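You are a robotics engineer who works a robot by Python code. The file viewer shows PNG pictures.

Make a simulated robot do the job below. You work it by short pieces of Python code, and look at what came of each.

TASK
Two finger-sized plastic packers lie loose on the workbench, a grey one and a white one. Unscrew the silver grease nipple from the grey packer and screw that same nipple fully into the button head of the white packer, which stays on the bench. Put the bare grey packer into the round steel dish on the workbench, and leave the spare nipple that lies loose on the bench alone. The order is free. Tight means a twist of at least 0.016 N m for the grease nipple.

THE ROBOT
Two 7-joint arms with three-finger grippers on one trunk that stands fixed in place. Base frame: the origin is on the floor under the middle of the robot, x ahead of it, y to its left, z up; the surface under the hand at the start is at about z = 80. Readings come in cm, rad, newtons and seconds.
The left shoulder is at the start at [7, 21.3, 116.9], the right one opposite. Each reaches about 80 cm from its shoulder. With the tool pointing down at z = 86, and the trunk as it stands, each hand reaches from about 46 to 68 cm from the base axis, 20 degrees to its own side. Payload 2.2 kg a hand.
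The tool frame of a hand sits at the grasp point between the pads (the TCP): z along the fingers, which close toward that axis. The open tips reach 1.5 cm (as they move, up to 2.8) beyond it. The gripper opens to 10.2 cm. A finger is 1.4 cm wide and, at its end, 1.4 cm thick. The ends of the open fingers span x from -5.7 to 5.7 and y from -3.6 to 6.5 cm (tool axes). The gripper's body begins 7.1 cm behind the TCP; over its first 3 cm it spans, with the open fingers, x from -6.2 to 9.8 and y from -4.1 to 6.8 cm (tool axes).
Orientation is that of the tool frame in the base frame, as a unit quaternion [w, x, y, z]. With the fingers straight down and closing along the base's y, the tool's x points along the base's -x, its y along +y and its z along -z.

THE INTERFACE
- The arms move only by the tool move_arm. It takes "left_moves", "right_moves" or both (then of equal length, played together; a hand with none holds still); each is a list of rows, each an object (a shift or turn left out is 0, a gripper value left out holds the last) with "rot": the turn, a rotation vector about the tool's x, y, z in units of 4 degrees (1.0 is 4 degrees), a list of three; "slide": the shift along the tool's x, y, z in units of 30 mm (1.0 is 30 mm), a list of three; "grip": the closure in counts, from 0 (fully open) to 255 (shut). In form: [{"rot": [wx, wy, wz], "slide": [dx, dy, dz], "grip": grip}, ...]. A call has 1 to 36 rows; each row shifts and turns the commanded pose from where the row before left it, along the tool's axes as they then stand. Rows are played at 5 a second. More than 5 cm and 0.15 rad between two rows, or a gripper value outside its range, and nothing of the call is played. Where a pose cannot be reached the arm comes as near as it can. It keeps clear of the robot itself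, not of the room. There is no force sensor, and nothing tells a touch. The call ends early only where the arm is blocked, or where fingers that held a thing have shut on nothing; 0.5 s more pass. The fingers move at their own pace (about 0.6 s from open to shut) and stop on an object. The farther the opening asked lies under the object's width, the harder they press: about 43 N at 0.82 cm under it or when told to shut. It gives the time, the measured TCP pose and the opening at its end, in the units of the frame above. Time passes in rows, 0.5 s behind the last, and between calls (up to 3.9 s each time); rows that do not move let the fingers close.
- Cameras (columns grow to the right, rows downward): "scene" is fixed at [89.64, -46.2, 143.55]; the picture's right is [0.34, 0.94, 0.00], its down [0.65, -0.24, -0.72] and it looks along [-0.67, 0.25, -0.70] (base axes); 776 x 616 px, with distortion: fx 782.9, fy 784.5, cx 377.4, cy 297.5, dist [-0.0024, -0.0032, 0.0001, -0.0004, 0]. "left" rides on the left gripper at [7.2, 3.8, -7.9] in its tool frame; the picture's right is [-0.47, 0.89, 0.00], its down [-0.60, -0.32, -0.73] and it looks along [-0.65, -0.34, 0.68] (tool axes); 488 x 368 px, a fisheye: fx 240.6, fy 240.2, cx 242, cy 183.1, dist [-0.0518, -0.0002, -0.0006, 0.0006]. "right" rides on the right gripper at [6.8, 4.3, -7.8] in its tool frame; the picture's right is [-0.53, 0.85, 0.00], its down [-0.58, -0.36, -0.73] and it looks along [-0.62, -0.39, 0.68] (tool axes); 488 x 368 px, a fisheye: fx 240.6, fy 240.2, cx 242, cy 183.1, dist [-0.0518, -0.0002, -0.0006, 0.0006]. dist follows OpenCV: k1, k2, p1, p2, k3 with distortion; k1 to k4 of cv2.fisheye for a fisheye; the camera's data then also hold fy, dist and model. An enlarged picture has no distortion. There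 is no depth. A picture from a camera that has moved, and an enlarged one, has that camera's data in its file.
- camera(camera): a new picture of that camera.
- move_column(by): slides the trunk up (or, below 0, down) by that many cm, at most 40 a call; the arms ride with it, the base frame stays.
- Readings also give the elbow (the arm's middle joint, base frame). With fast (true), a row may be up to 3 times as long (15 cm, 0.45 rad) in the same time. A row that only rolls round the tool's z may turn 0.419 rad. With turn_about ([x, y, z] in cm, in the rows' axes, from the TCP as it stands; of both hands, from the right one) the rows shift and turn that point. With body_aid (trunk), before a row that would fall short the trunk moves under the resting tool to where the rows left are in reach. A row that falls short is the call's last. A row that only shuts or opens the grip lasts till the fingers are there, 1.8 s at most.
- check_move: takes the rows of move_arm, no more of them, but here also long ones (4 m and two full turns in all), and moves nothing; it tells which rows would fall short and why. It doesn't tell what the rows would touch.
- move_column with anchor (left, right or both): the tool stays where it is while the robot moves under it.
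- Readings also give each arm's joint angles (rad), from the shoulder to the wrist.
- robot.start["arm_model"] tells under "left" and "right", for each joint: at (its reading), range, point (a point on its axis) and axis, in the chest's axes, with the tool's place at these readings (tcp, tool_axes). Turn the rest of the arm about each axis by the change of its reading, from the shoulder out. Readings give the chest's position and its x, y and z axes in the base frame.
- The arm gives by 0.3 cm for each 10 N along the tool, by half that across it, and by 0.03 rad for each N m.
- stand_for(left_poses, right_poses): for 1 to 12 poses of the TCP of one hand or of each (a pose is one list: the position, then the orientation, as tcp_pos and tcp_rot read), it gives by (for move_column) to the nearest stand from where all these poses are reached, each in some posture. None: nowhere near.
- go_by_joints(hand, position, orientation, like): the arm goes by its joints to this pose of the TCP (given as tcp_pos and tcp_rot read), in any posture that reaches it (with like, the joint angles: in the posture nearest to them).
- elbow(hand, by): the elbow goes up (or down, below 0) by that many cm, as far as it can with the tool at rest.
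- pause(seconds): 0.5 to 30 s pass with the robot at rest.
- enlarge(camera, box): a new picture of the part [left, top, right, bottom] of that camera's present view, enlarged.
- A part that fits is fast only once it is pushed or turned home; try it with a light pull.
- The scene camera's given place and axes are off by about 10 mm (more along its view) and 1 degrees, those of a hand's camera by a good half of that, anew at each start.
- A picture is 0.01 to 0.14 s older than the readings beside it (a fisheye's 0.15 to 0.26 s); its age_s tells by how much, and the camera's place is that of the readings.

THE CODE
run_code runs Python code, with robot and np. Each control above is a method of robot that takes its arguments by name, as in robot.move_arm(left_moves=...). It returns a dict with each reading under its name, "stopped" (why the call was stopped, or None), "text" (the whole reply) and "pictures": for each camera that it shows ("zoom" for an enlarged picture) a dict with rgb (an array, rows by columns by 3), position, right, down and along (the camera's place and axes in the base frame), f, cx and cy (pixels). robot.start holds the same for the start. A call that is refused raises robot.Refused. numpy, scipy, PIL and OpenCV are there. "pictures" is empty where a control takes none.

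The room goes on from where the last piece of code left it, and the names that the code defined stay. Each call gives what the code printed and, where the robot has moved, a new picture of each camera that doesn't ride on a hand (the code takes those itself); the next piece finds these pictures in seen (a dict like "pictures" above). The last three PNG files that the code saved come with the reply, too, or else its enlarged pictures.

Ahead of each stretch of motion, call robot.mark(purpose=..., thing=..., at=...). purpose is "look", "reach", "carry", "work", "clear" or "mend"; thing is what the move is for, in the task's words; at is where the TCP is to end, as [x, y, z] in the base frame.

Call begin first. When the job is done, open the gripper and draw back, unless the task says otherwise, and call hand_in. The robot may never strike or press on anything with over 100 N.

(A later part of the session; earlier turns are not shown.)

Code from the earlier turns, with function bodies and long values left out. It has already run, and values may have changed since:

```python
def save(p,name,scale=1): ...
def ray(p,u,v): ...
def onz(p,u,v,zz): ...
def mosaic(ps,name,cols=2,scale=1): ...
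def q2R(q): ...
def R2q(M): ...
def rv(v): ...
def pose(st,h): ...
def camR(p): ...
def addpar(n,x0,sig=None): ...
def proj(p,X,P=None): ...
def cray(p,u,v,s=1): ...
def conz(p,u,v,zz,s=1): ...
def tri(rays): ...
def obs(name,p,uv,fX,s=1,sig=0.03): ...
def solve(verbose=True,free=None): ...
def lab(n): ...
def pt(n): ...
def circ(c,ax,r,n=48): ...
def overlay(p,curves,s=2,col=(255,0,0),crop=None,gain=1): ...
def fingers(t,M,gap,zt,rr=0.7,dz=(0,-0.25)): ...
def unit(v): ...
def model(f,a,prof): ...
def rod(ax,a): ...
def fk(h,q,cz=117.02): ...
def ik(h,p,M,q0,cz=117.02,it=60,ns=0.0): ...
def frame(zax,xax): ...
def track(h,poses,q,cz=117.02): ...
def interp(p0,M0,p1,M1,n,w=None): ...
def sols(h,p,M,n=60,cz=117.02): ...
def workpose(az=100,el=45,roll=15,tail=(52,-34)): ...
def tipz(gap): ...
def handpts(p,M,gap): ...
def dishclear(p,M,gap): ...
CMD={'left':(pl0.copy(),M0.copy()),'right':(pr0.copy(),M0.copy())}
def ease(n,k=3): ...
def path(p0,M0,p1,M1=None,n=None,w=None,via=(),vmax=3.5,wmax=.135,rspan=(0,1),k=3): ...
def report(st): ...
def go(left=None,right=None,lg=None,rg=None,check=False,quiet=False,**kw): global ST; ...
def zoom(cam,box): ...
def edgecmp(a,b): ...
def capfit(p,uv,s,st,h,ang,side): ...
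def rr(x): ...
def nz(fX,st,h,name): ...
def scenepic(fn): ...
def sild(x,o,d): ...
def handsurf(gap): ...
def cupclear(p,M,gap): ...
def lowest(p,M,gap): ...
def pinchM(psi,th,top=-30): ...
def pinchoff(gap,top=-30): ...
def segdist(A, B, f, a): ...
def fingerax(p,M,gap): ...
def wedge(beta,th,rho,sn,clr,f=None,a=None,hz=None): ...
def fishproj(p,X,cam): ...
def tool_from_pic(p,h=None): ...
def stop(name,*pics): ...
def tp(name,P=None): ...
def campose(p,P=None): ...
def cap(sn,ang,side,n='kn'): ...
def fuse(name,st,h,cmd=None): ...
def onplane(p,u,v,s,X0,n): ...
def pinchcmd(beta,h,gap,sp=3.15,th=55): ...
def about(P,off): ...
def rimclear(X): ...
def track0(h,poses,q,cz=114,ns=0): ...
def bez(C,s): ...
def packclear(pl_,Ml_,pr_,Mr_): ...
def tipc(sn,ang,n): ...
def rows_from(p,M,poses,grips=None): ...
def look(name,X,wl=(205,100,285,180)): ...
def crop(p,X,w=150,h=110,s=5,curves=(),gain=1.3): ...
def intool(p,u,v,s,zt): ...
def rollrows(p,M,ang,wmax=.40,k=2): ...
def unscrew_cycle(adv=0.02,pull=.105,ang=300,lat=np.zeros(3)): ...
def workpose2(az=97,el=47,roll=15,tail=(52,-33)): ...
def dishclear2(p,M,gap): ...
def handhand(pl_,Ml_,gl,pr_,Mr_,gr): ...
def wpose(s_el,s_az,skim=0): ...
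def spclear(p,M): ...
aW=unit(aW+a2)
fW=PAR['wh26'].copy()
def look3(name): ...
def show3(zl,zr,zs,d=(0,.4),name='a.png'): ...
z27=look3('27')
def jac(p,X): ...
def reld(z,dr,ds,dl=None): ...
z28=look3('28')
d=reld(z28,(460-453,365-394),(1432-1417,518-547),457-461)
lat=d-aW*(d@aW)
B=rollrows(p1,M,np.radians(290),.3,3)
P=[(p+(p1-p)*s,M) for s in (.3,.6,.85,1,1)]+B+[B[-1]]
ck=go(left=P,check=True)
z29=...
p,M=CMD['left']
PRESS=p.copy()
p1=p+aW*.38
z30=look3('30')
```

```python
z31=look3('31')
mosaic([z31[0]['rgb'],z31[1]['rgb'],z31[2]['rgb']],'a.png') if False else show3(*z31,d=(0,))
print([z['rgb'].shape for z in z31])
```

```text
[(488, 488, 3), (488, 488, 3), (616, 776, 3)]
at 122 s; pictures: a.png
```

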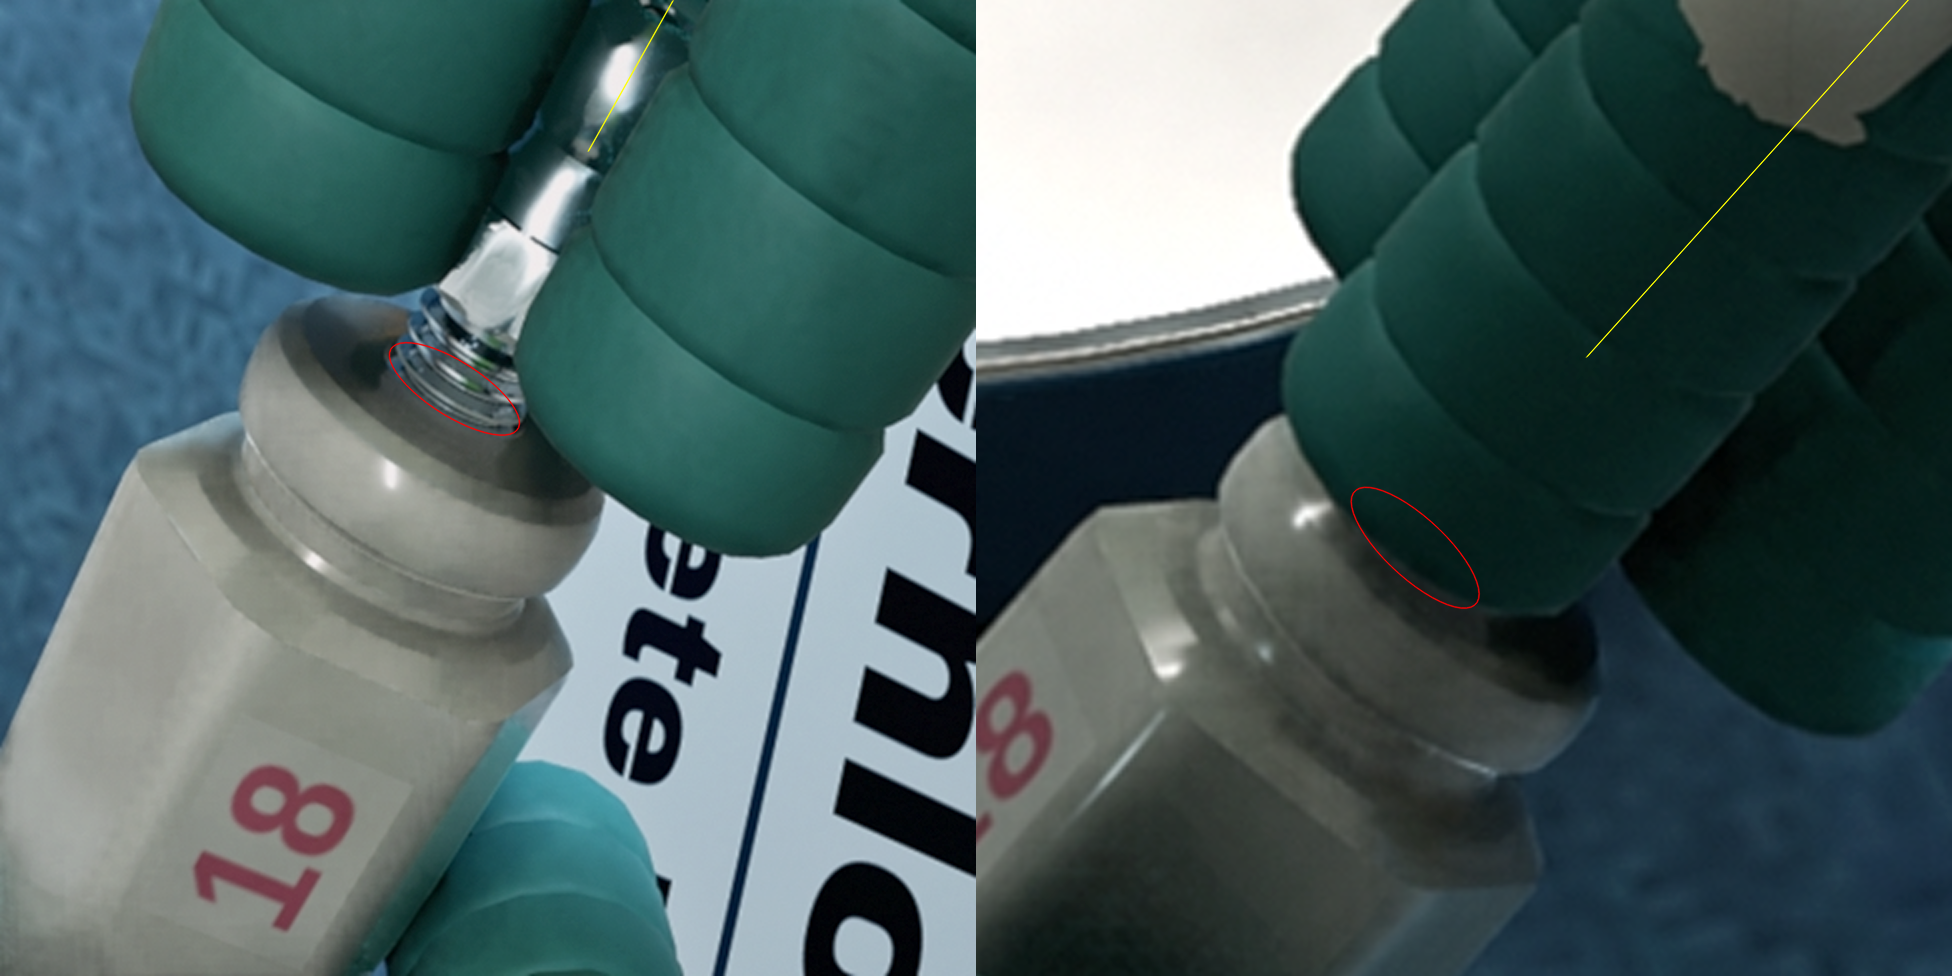

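```python
def screw_cycle(pre=0.0,adv=0.0,push=.083,ang=300,back=300,lat=np.zeros(3),grip=245):
    p,M=CMD['left'];P=[];G=[]
    if pre:
        p=p+M[:,2]*pre;P.append((p,M));G.append(None)
    A=rollrows(p,M,-np.radians(back),.41,1);M1=A[-1][1];p1=p+M1[:,2]*adv+lat;p2=p1+M1[:,2]*push
    B=rollrows(p2,M1,np.radians(ang),.41,2)
    P+=[(p,M)]+A+[(p1,M1),(p1,M1),(p2,M1)]+B;G+=[218]+[None]*len(A)+[None,grip,None]+[None]*len(B)
    ck=go(left=P,lg=G,check=True)
    assert ck.startswith('every'),ck
    print(len(P),'rows')
    robot.mark(purpose='work',thing='silver grease nipple',at=[float(x) for x in p2])
    return go(left=P,lg=G)
st=screw_cycle(pre=.13)
print((CMD['left'][0]-PRESS)@aW)
z32=look3('32');show3(*z32,d=(0,))
```

```text
34 rows
left [ 50.88 -24.47  89.92] err [-0.051 -0.034 -0.085] rot err [ 0.002 -0.003  0.004] gap 0.43 q [1.365, -0.136, -1.546, 1.038, -1.531, 0.806, -2.618]
right [ 51.91 -30.58  86.17] err [ 0.014  0.071 -0.116] rot err [ 0.002 -0.     0.005] gap 2.39 q [0.667, 0.965, -0.576, 1.271, 1.902, -1.379, 0.531]
t 130.5 stopped None chest [0.03, 0.02, 113.95]
0.16699999999999482
at 131 s; pictures: scene, a.png
```

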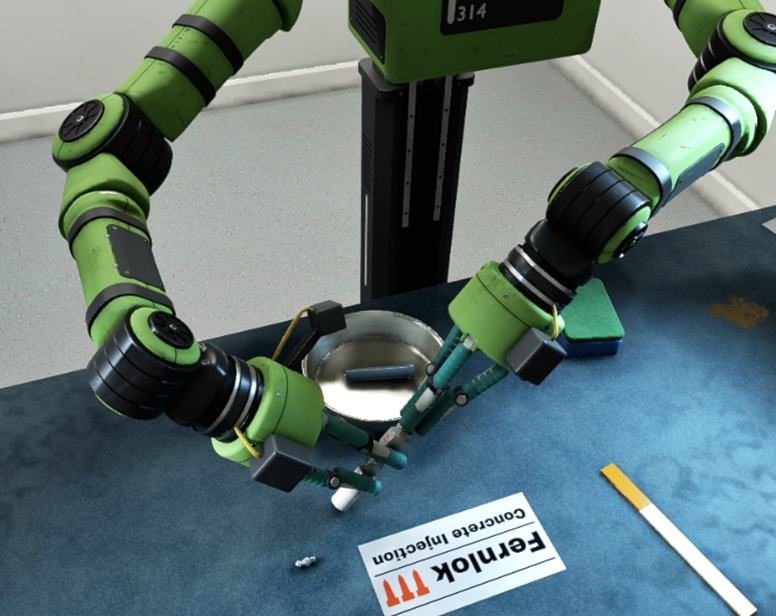

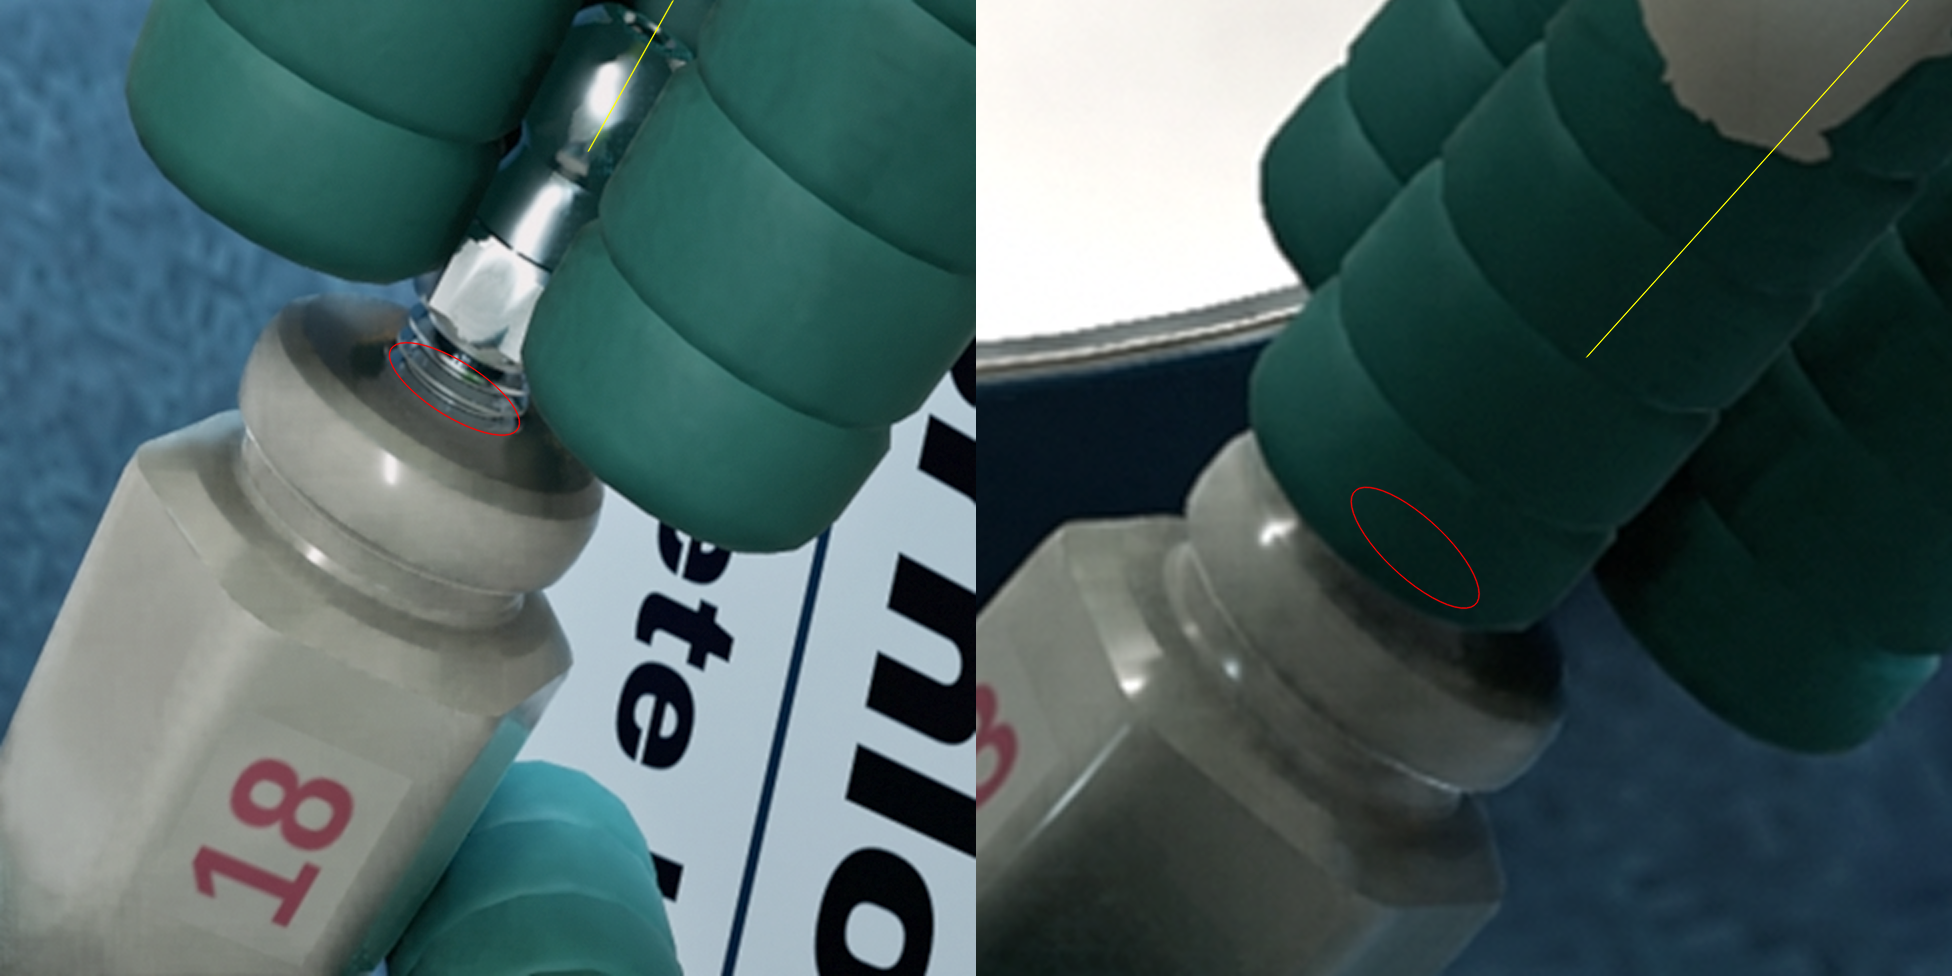

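```python
mosaic([overlay(z31[0],[],2,gain=1.3),overlay(z32[0],[],2,gain=1.3)],'a.png')
```

```text
at 131 s; pictures: a.png
```

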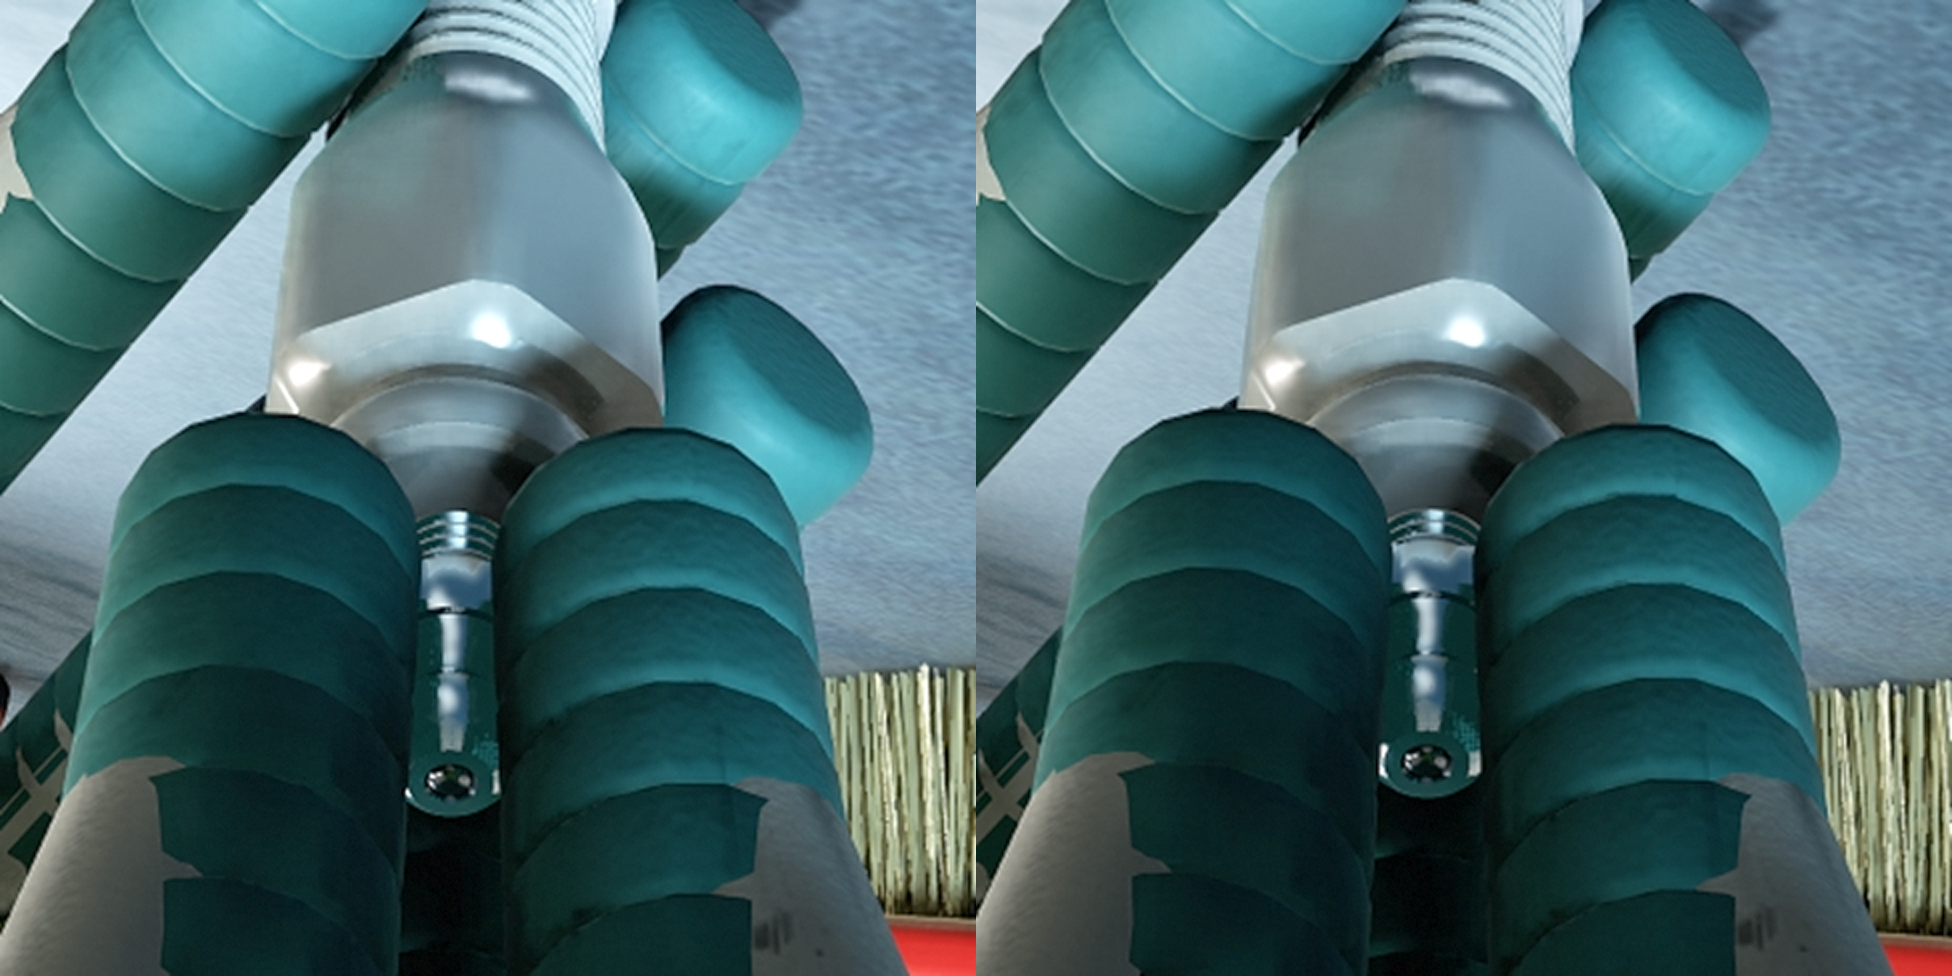

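```python
st=screw_cycle(adv=.03)
print((CMD['left'][0]-PRESS)@aW)
z33=look3('33')
mosaic([overlay(z33[1],[],2,gain=1.2),overlay(z33[0],[],2,gain=1.3)],'a.png')
```

```text
33 rows
left [ 50.9  -24.5   89.88] err [-0.04   0.012 -0.042] rot err [-0.003 -0.01   0.001] gap 0.35 q [1.363, -0.134, -1.546, 1.04, -1.531, 0.801, -2.623]
right [ 51.92 -30.57  86.17] err [ 0.024  0.081 -0.116] rot err [ 0.001 -0.     0.006] gap 2.39 q [0.668, 0.967, -0.576, 1.272, 1.902, -1.381, 0.532]
t 138.6 stopped None chest [0.03, 0.02, 113.88]
0.0539999999999969
at 139 s; pictures: scene, a.png
```

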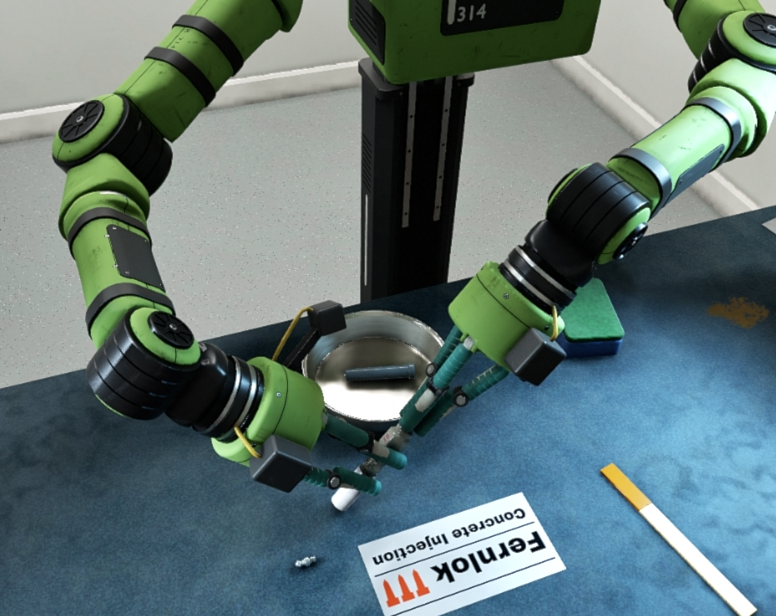

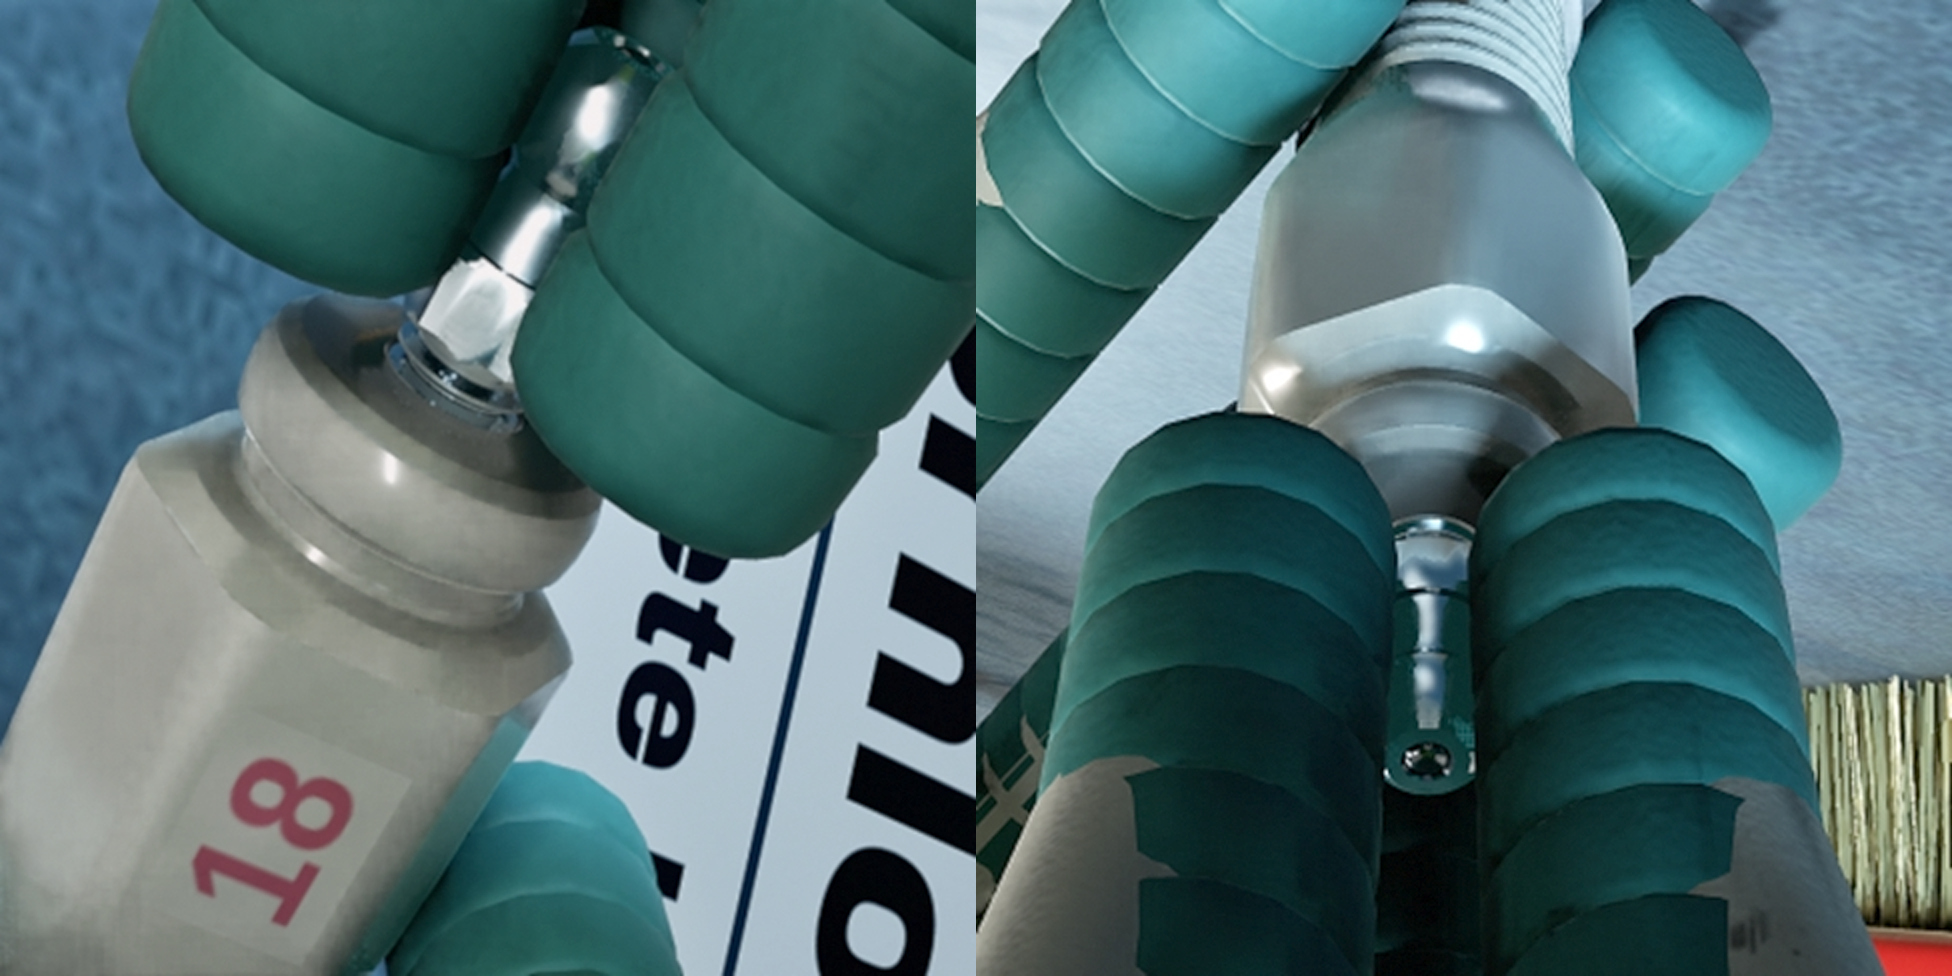

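```python
st=screw_cycle(adv=.03)
print((CMD['left'][0]-PRESS)@aW)
z34=look3('34')
mosaic([overlay(z34[1],[],2,gain=1.2),overlay(z34[0],[],2,gain=1.3)],'a.png')
```

```text
33 rows
left [ 51.   -24.78  89.79] err [ 0.051 -0.193 -0.049] rot err [ 0.003 -0.001  0.006] gap 0.47 q [1.36, -0.145, -1.546, 1.028, -1.532, 0.805, -2.621]
right [ 51.91 -30.57  86.17] err [ 0.014  0.081 -0.116] rot err [-0.001 -0.002  0.005] gap 2.39 q [0.667, 0.965, -0.576, 1.271, 1.902, -1.379, 0.531]
t 146.6 stopped None chest [0.03, 0.01, 113.97]
-0.05900000000000102
at 147 s; pictures: scene, a.png
```

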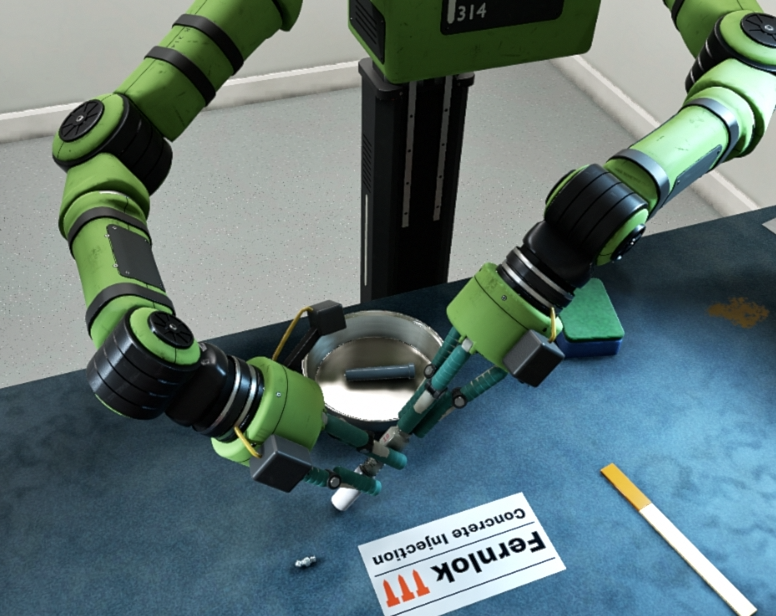

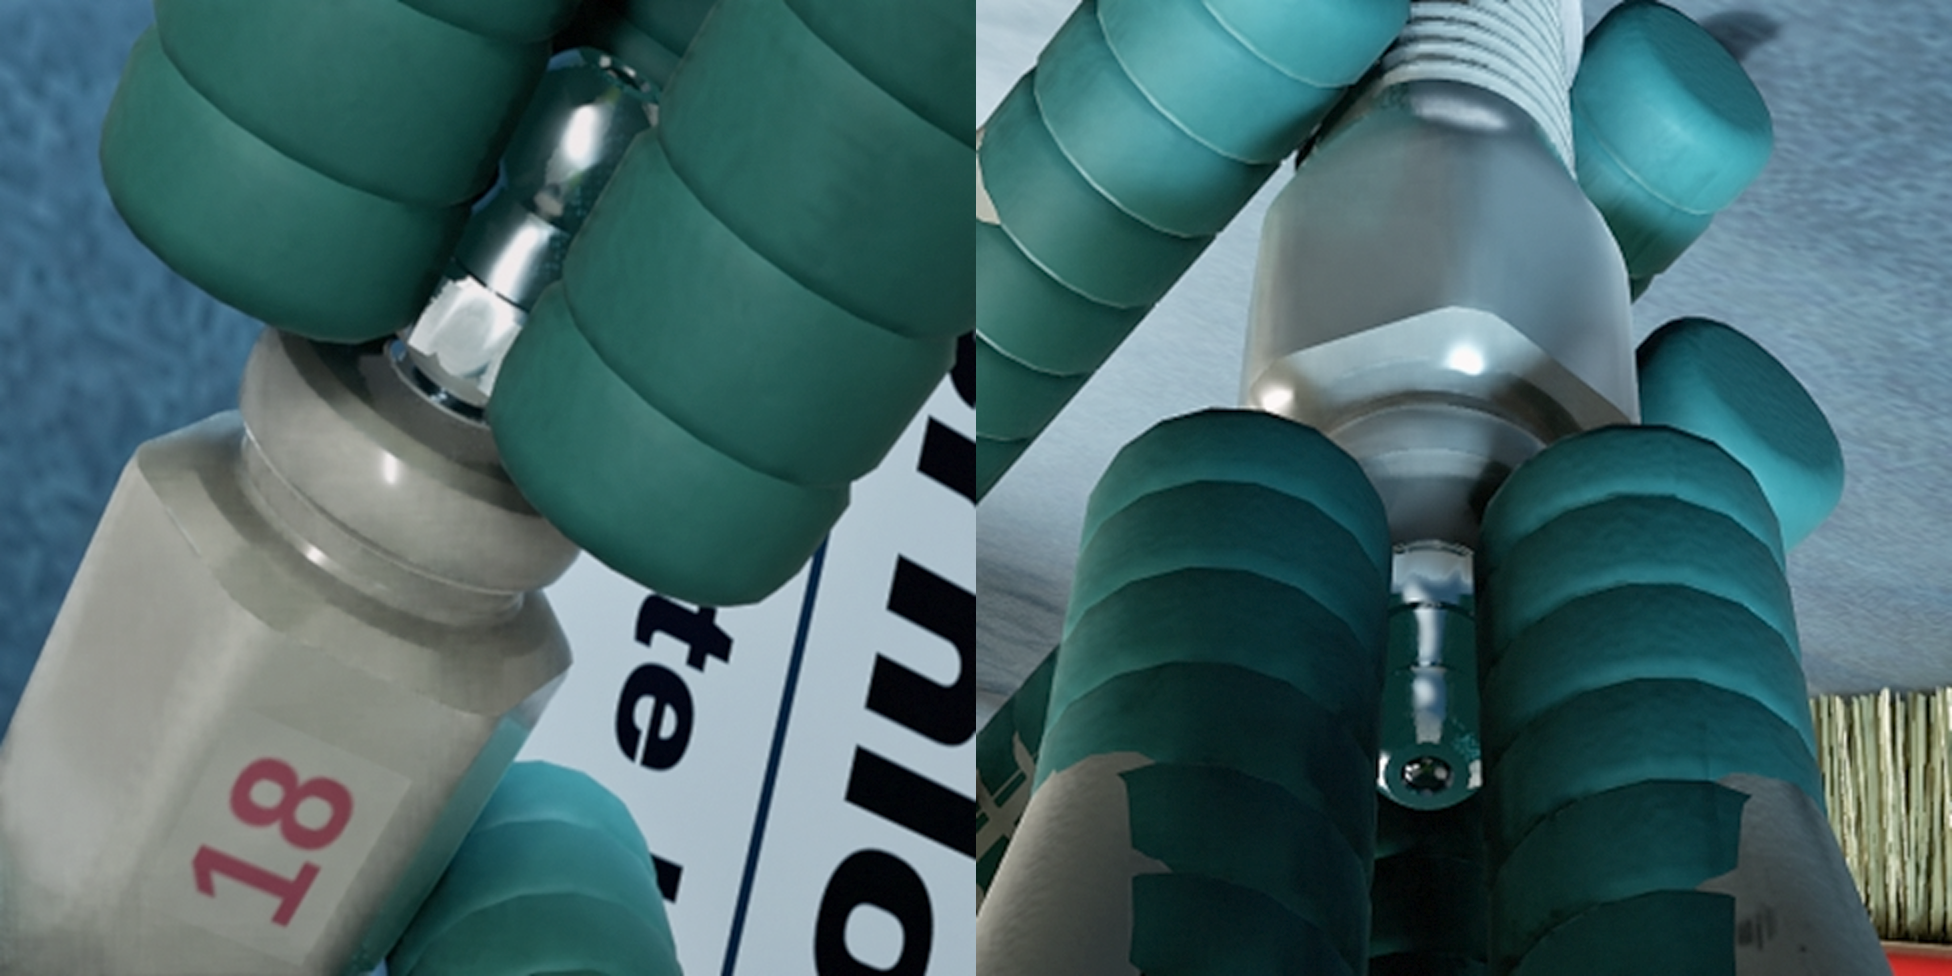

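```python
st=screw_cycle(adv=-.03,push=.07)
print((CMD['left'][0]-PRESS)@aW)
z35=look3('35')
mosaic([overlay(z35[1],[],2,gain=1.2),overlay(z35[0],[],2,gain=1.3)],'a.png')
```

```text
33 rows
left [ 51.01 -24.75  89.8 ] err [ 0.057 -0.136 -0.009] rot err [-0.001 -0.007  0.003] gap 0.35 q [1.356, -0.14, -1.543, 1.033, -1.538, 0.801, -2.623]
right [ 51.91 -30.59  86.15] err [ 0.014  0.061 -0.136] rot err [ 0.001 -0.003  0.002] gap 2.39 q [0.665, 0.965, -0.576, 1.271, 1.902, -1.377, 0.532]
t 154.7 stopped None chest [0.01, 0.02, 113.92]
-0.09900000000000846
at 155 s; pictures: scene, a.png
```

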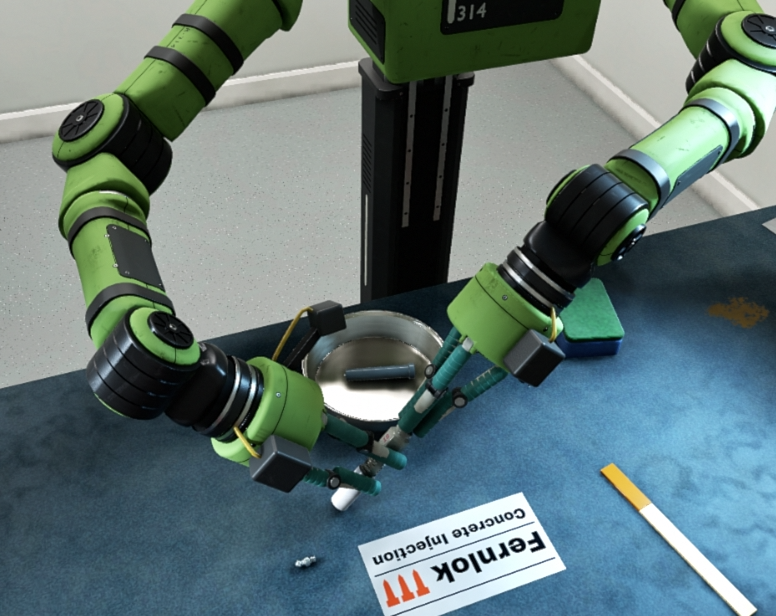

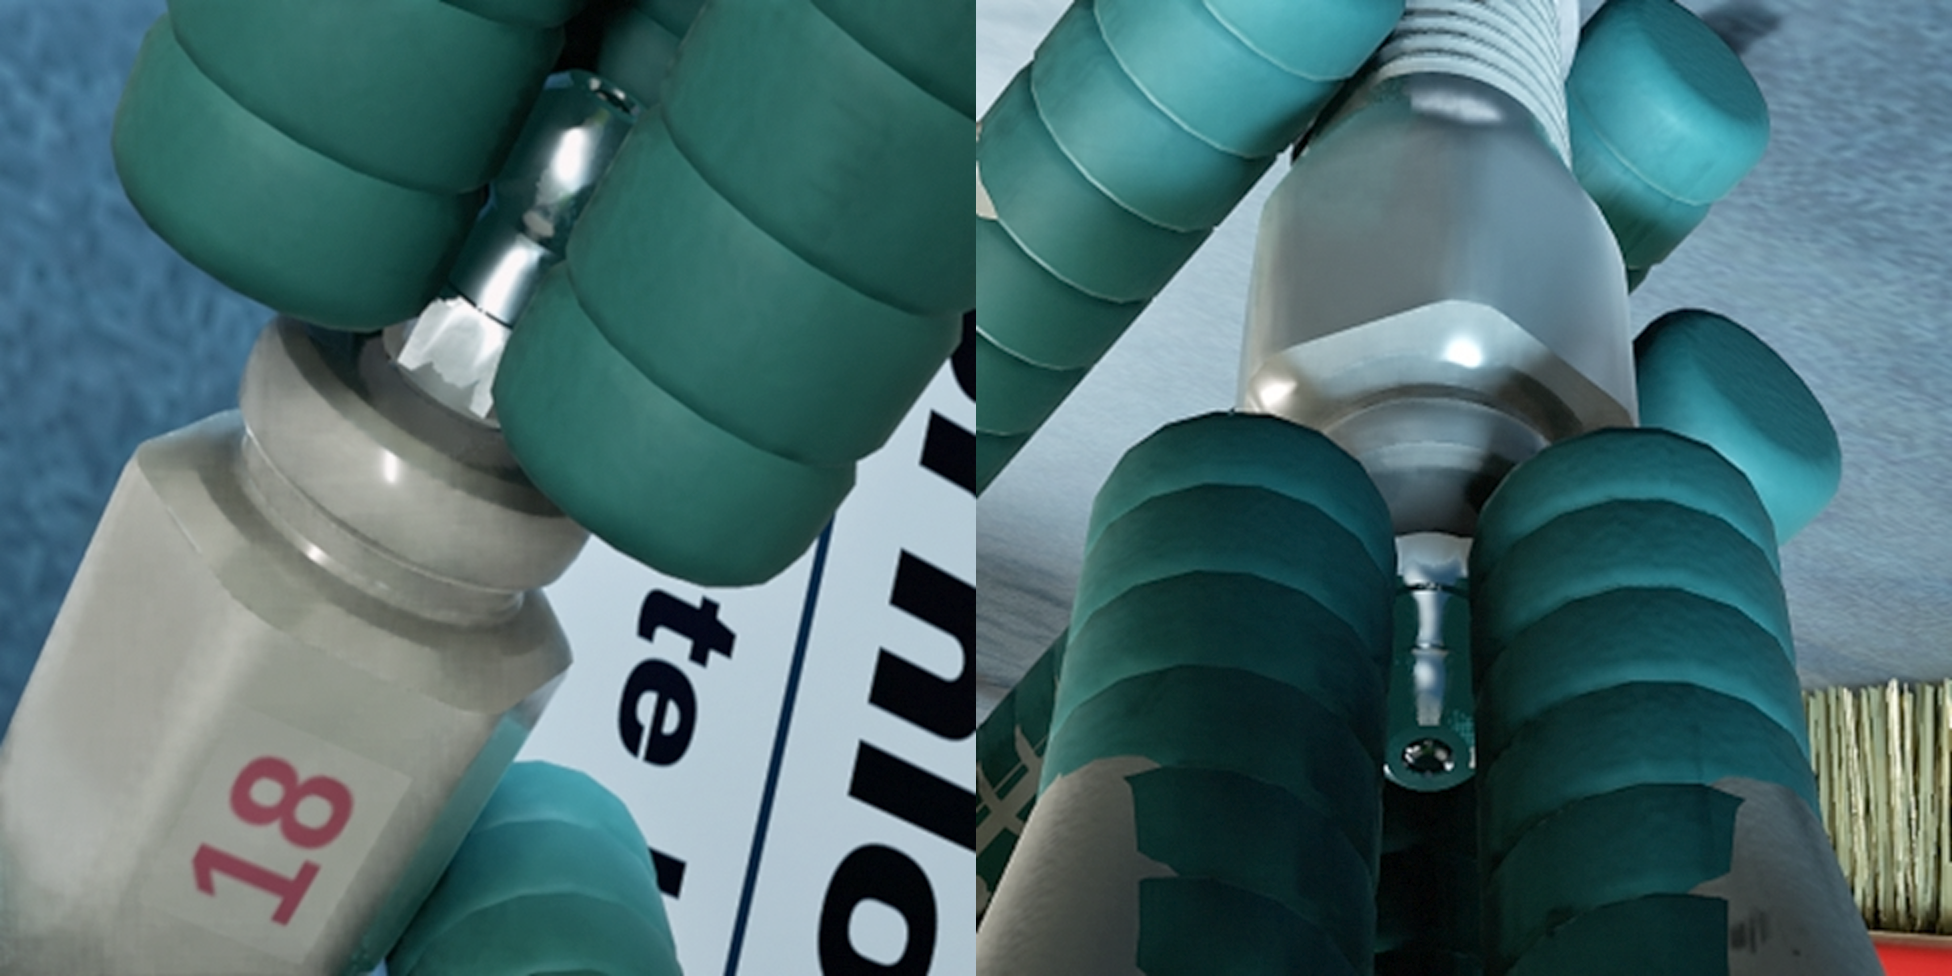

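```python
import cv2
from PIL import Image
def cut(z,b,s,g=1.3):
    a=z['rgb'][b[1]:b[3],b[0]:b[2]].astype(np.float32)*g
    return cv2.resize(np.clip(a,0,255).astype(np.uint8),None,fx=s,fy=s,interpolation=cv2.INTER_CUBIC)
b=(160,110,290,250)
Image.fromarray(np.hstack([cut(z[1],b,5) for z in (z33,z34,z35)])).save('a.png')
# direction of view vs axis, px per cm along axis
zr=z35[1]
v=unit(fW-np.array(zr['position']));print('view angle to axis',np.degrees(np.arccos(-v@aW)),'dist',np.linalg.norm(fW-np.array(zr['position'])),'f',zr['f'])
```

```text
view angle to axis 71.44051519542927 dist 10.803384547639869 f 1197.3
at 155 s; pictures: a.png
```

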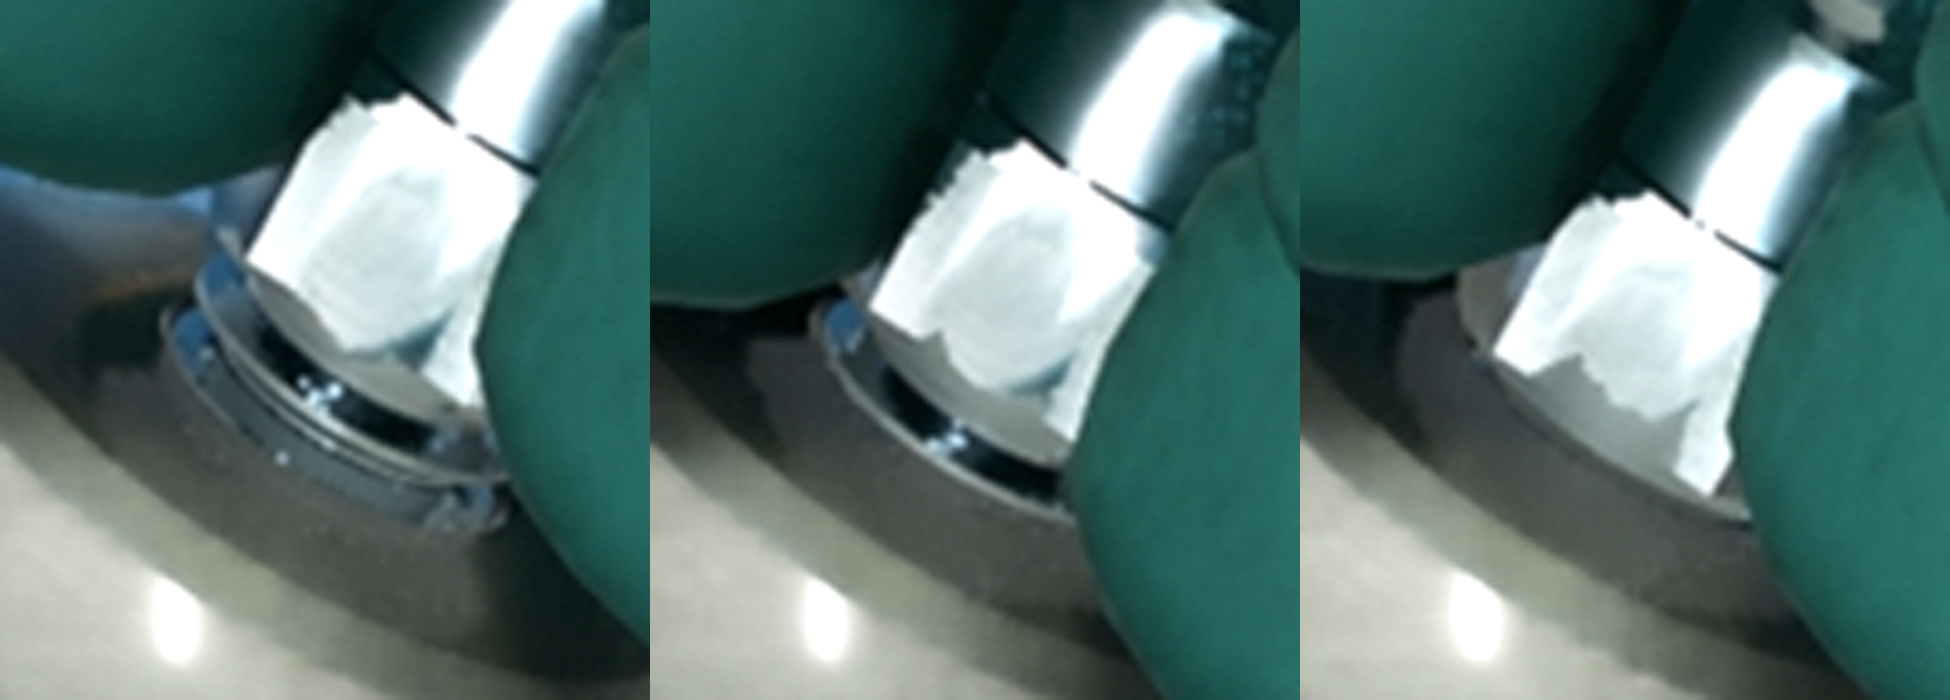

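```python
st=screw_cycle(adv=.04,push=.03,ang=180,back=300)
print((CMD['left'][0]-PRESS)@aW)
z36=look3('36')
mosaic([overlay(z36[1],[],2,gain=1.2),overlay(z36[0],[],2,gain=1.3)],'a.png')
Image.fromarray(np.hstack([cut(z[1],b,5,1.0) for z in (z34,z35,z36)])).save('b.png')
```

```text
28 rows
left [ 51.02 -24.77  89.77] err [ 0.061 -0.109  0.012] rot err [ 0.001 -0.002  0.004] gap 0.49 q [1.386, -0.141, -1.587, 1.028, -1.482, 0.777, -0.534]
right [ 51.9  -30.58  86.15] err [ 0.004  0.071 -0.136] rot err [ 0.001 -0.003  0.002] gap 2.39 q [0.663, 0.969, -0.574, 1.276, 1.904, -1.375, 0.534]
t 162.0 stopped None chest [0.03, 0.03, 113.79]
-0.16900000000000126
at 162 s; pictures: scene, a.png, b.png
```

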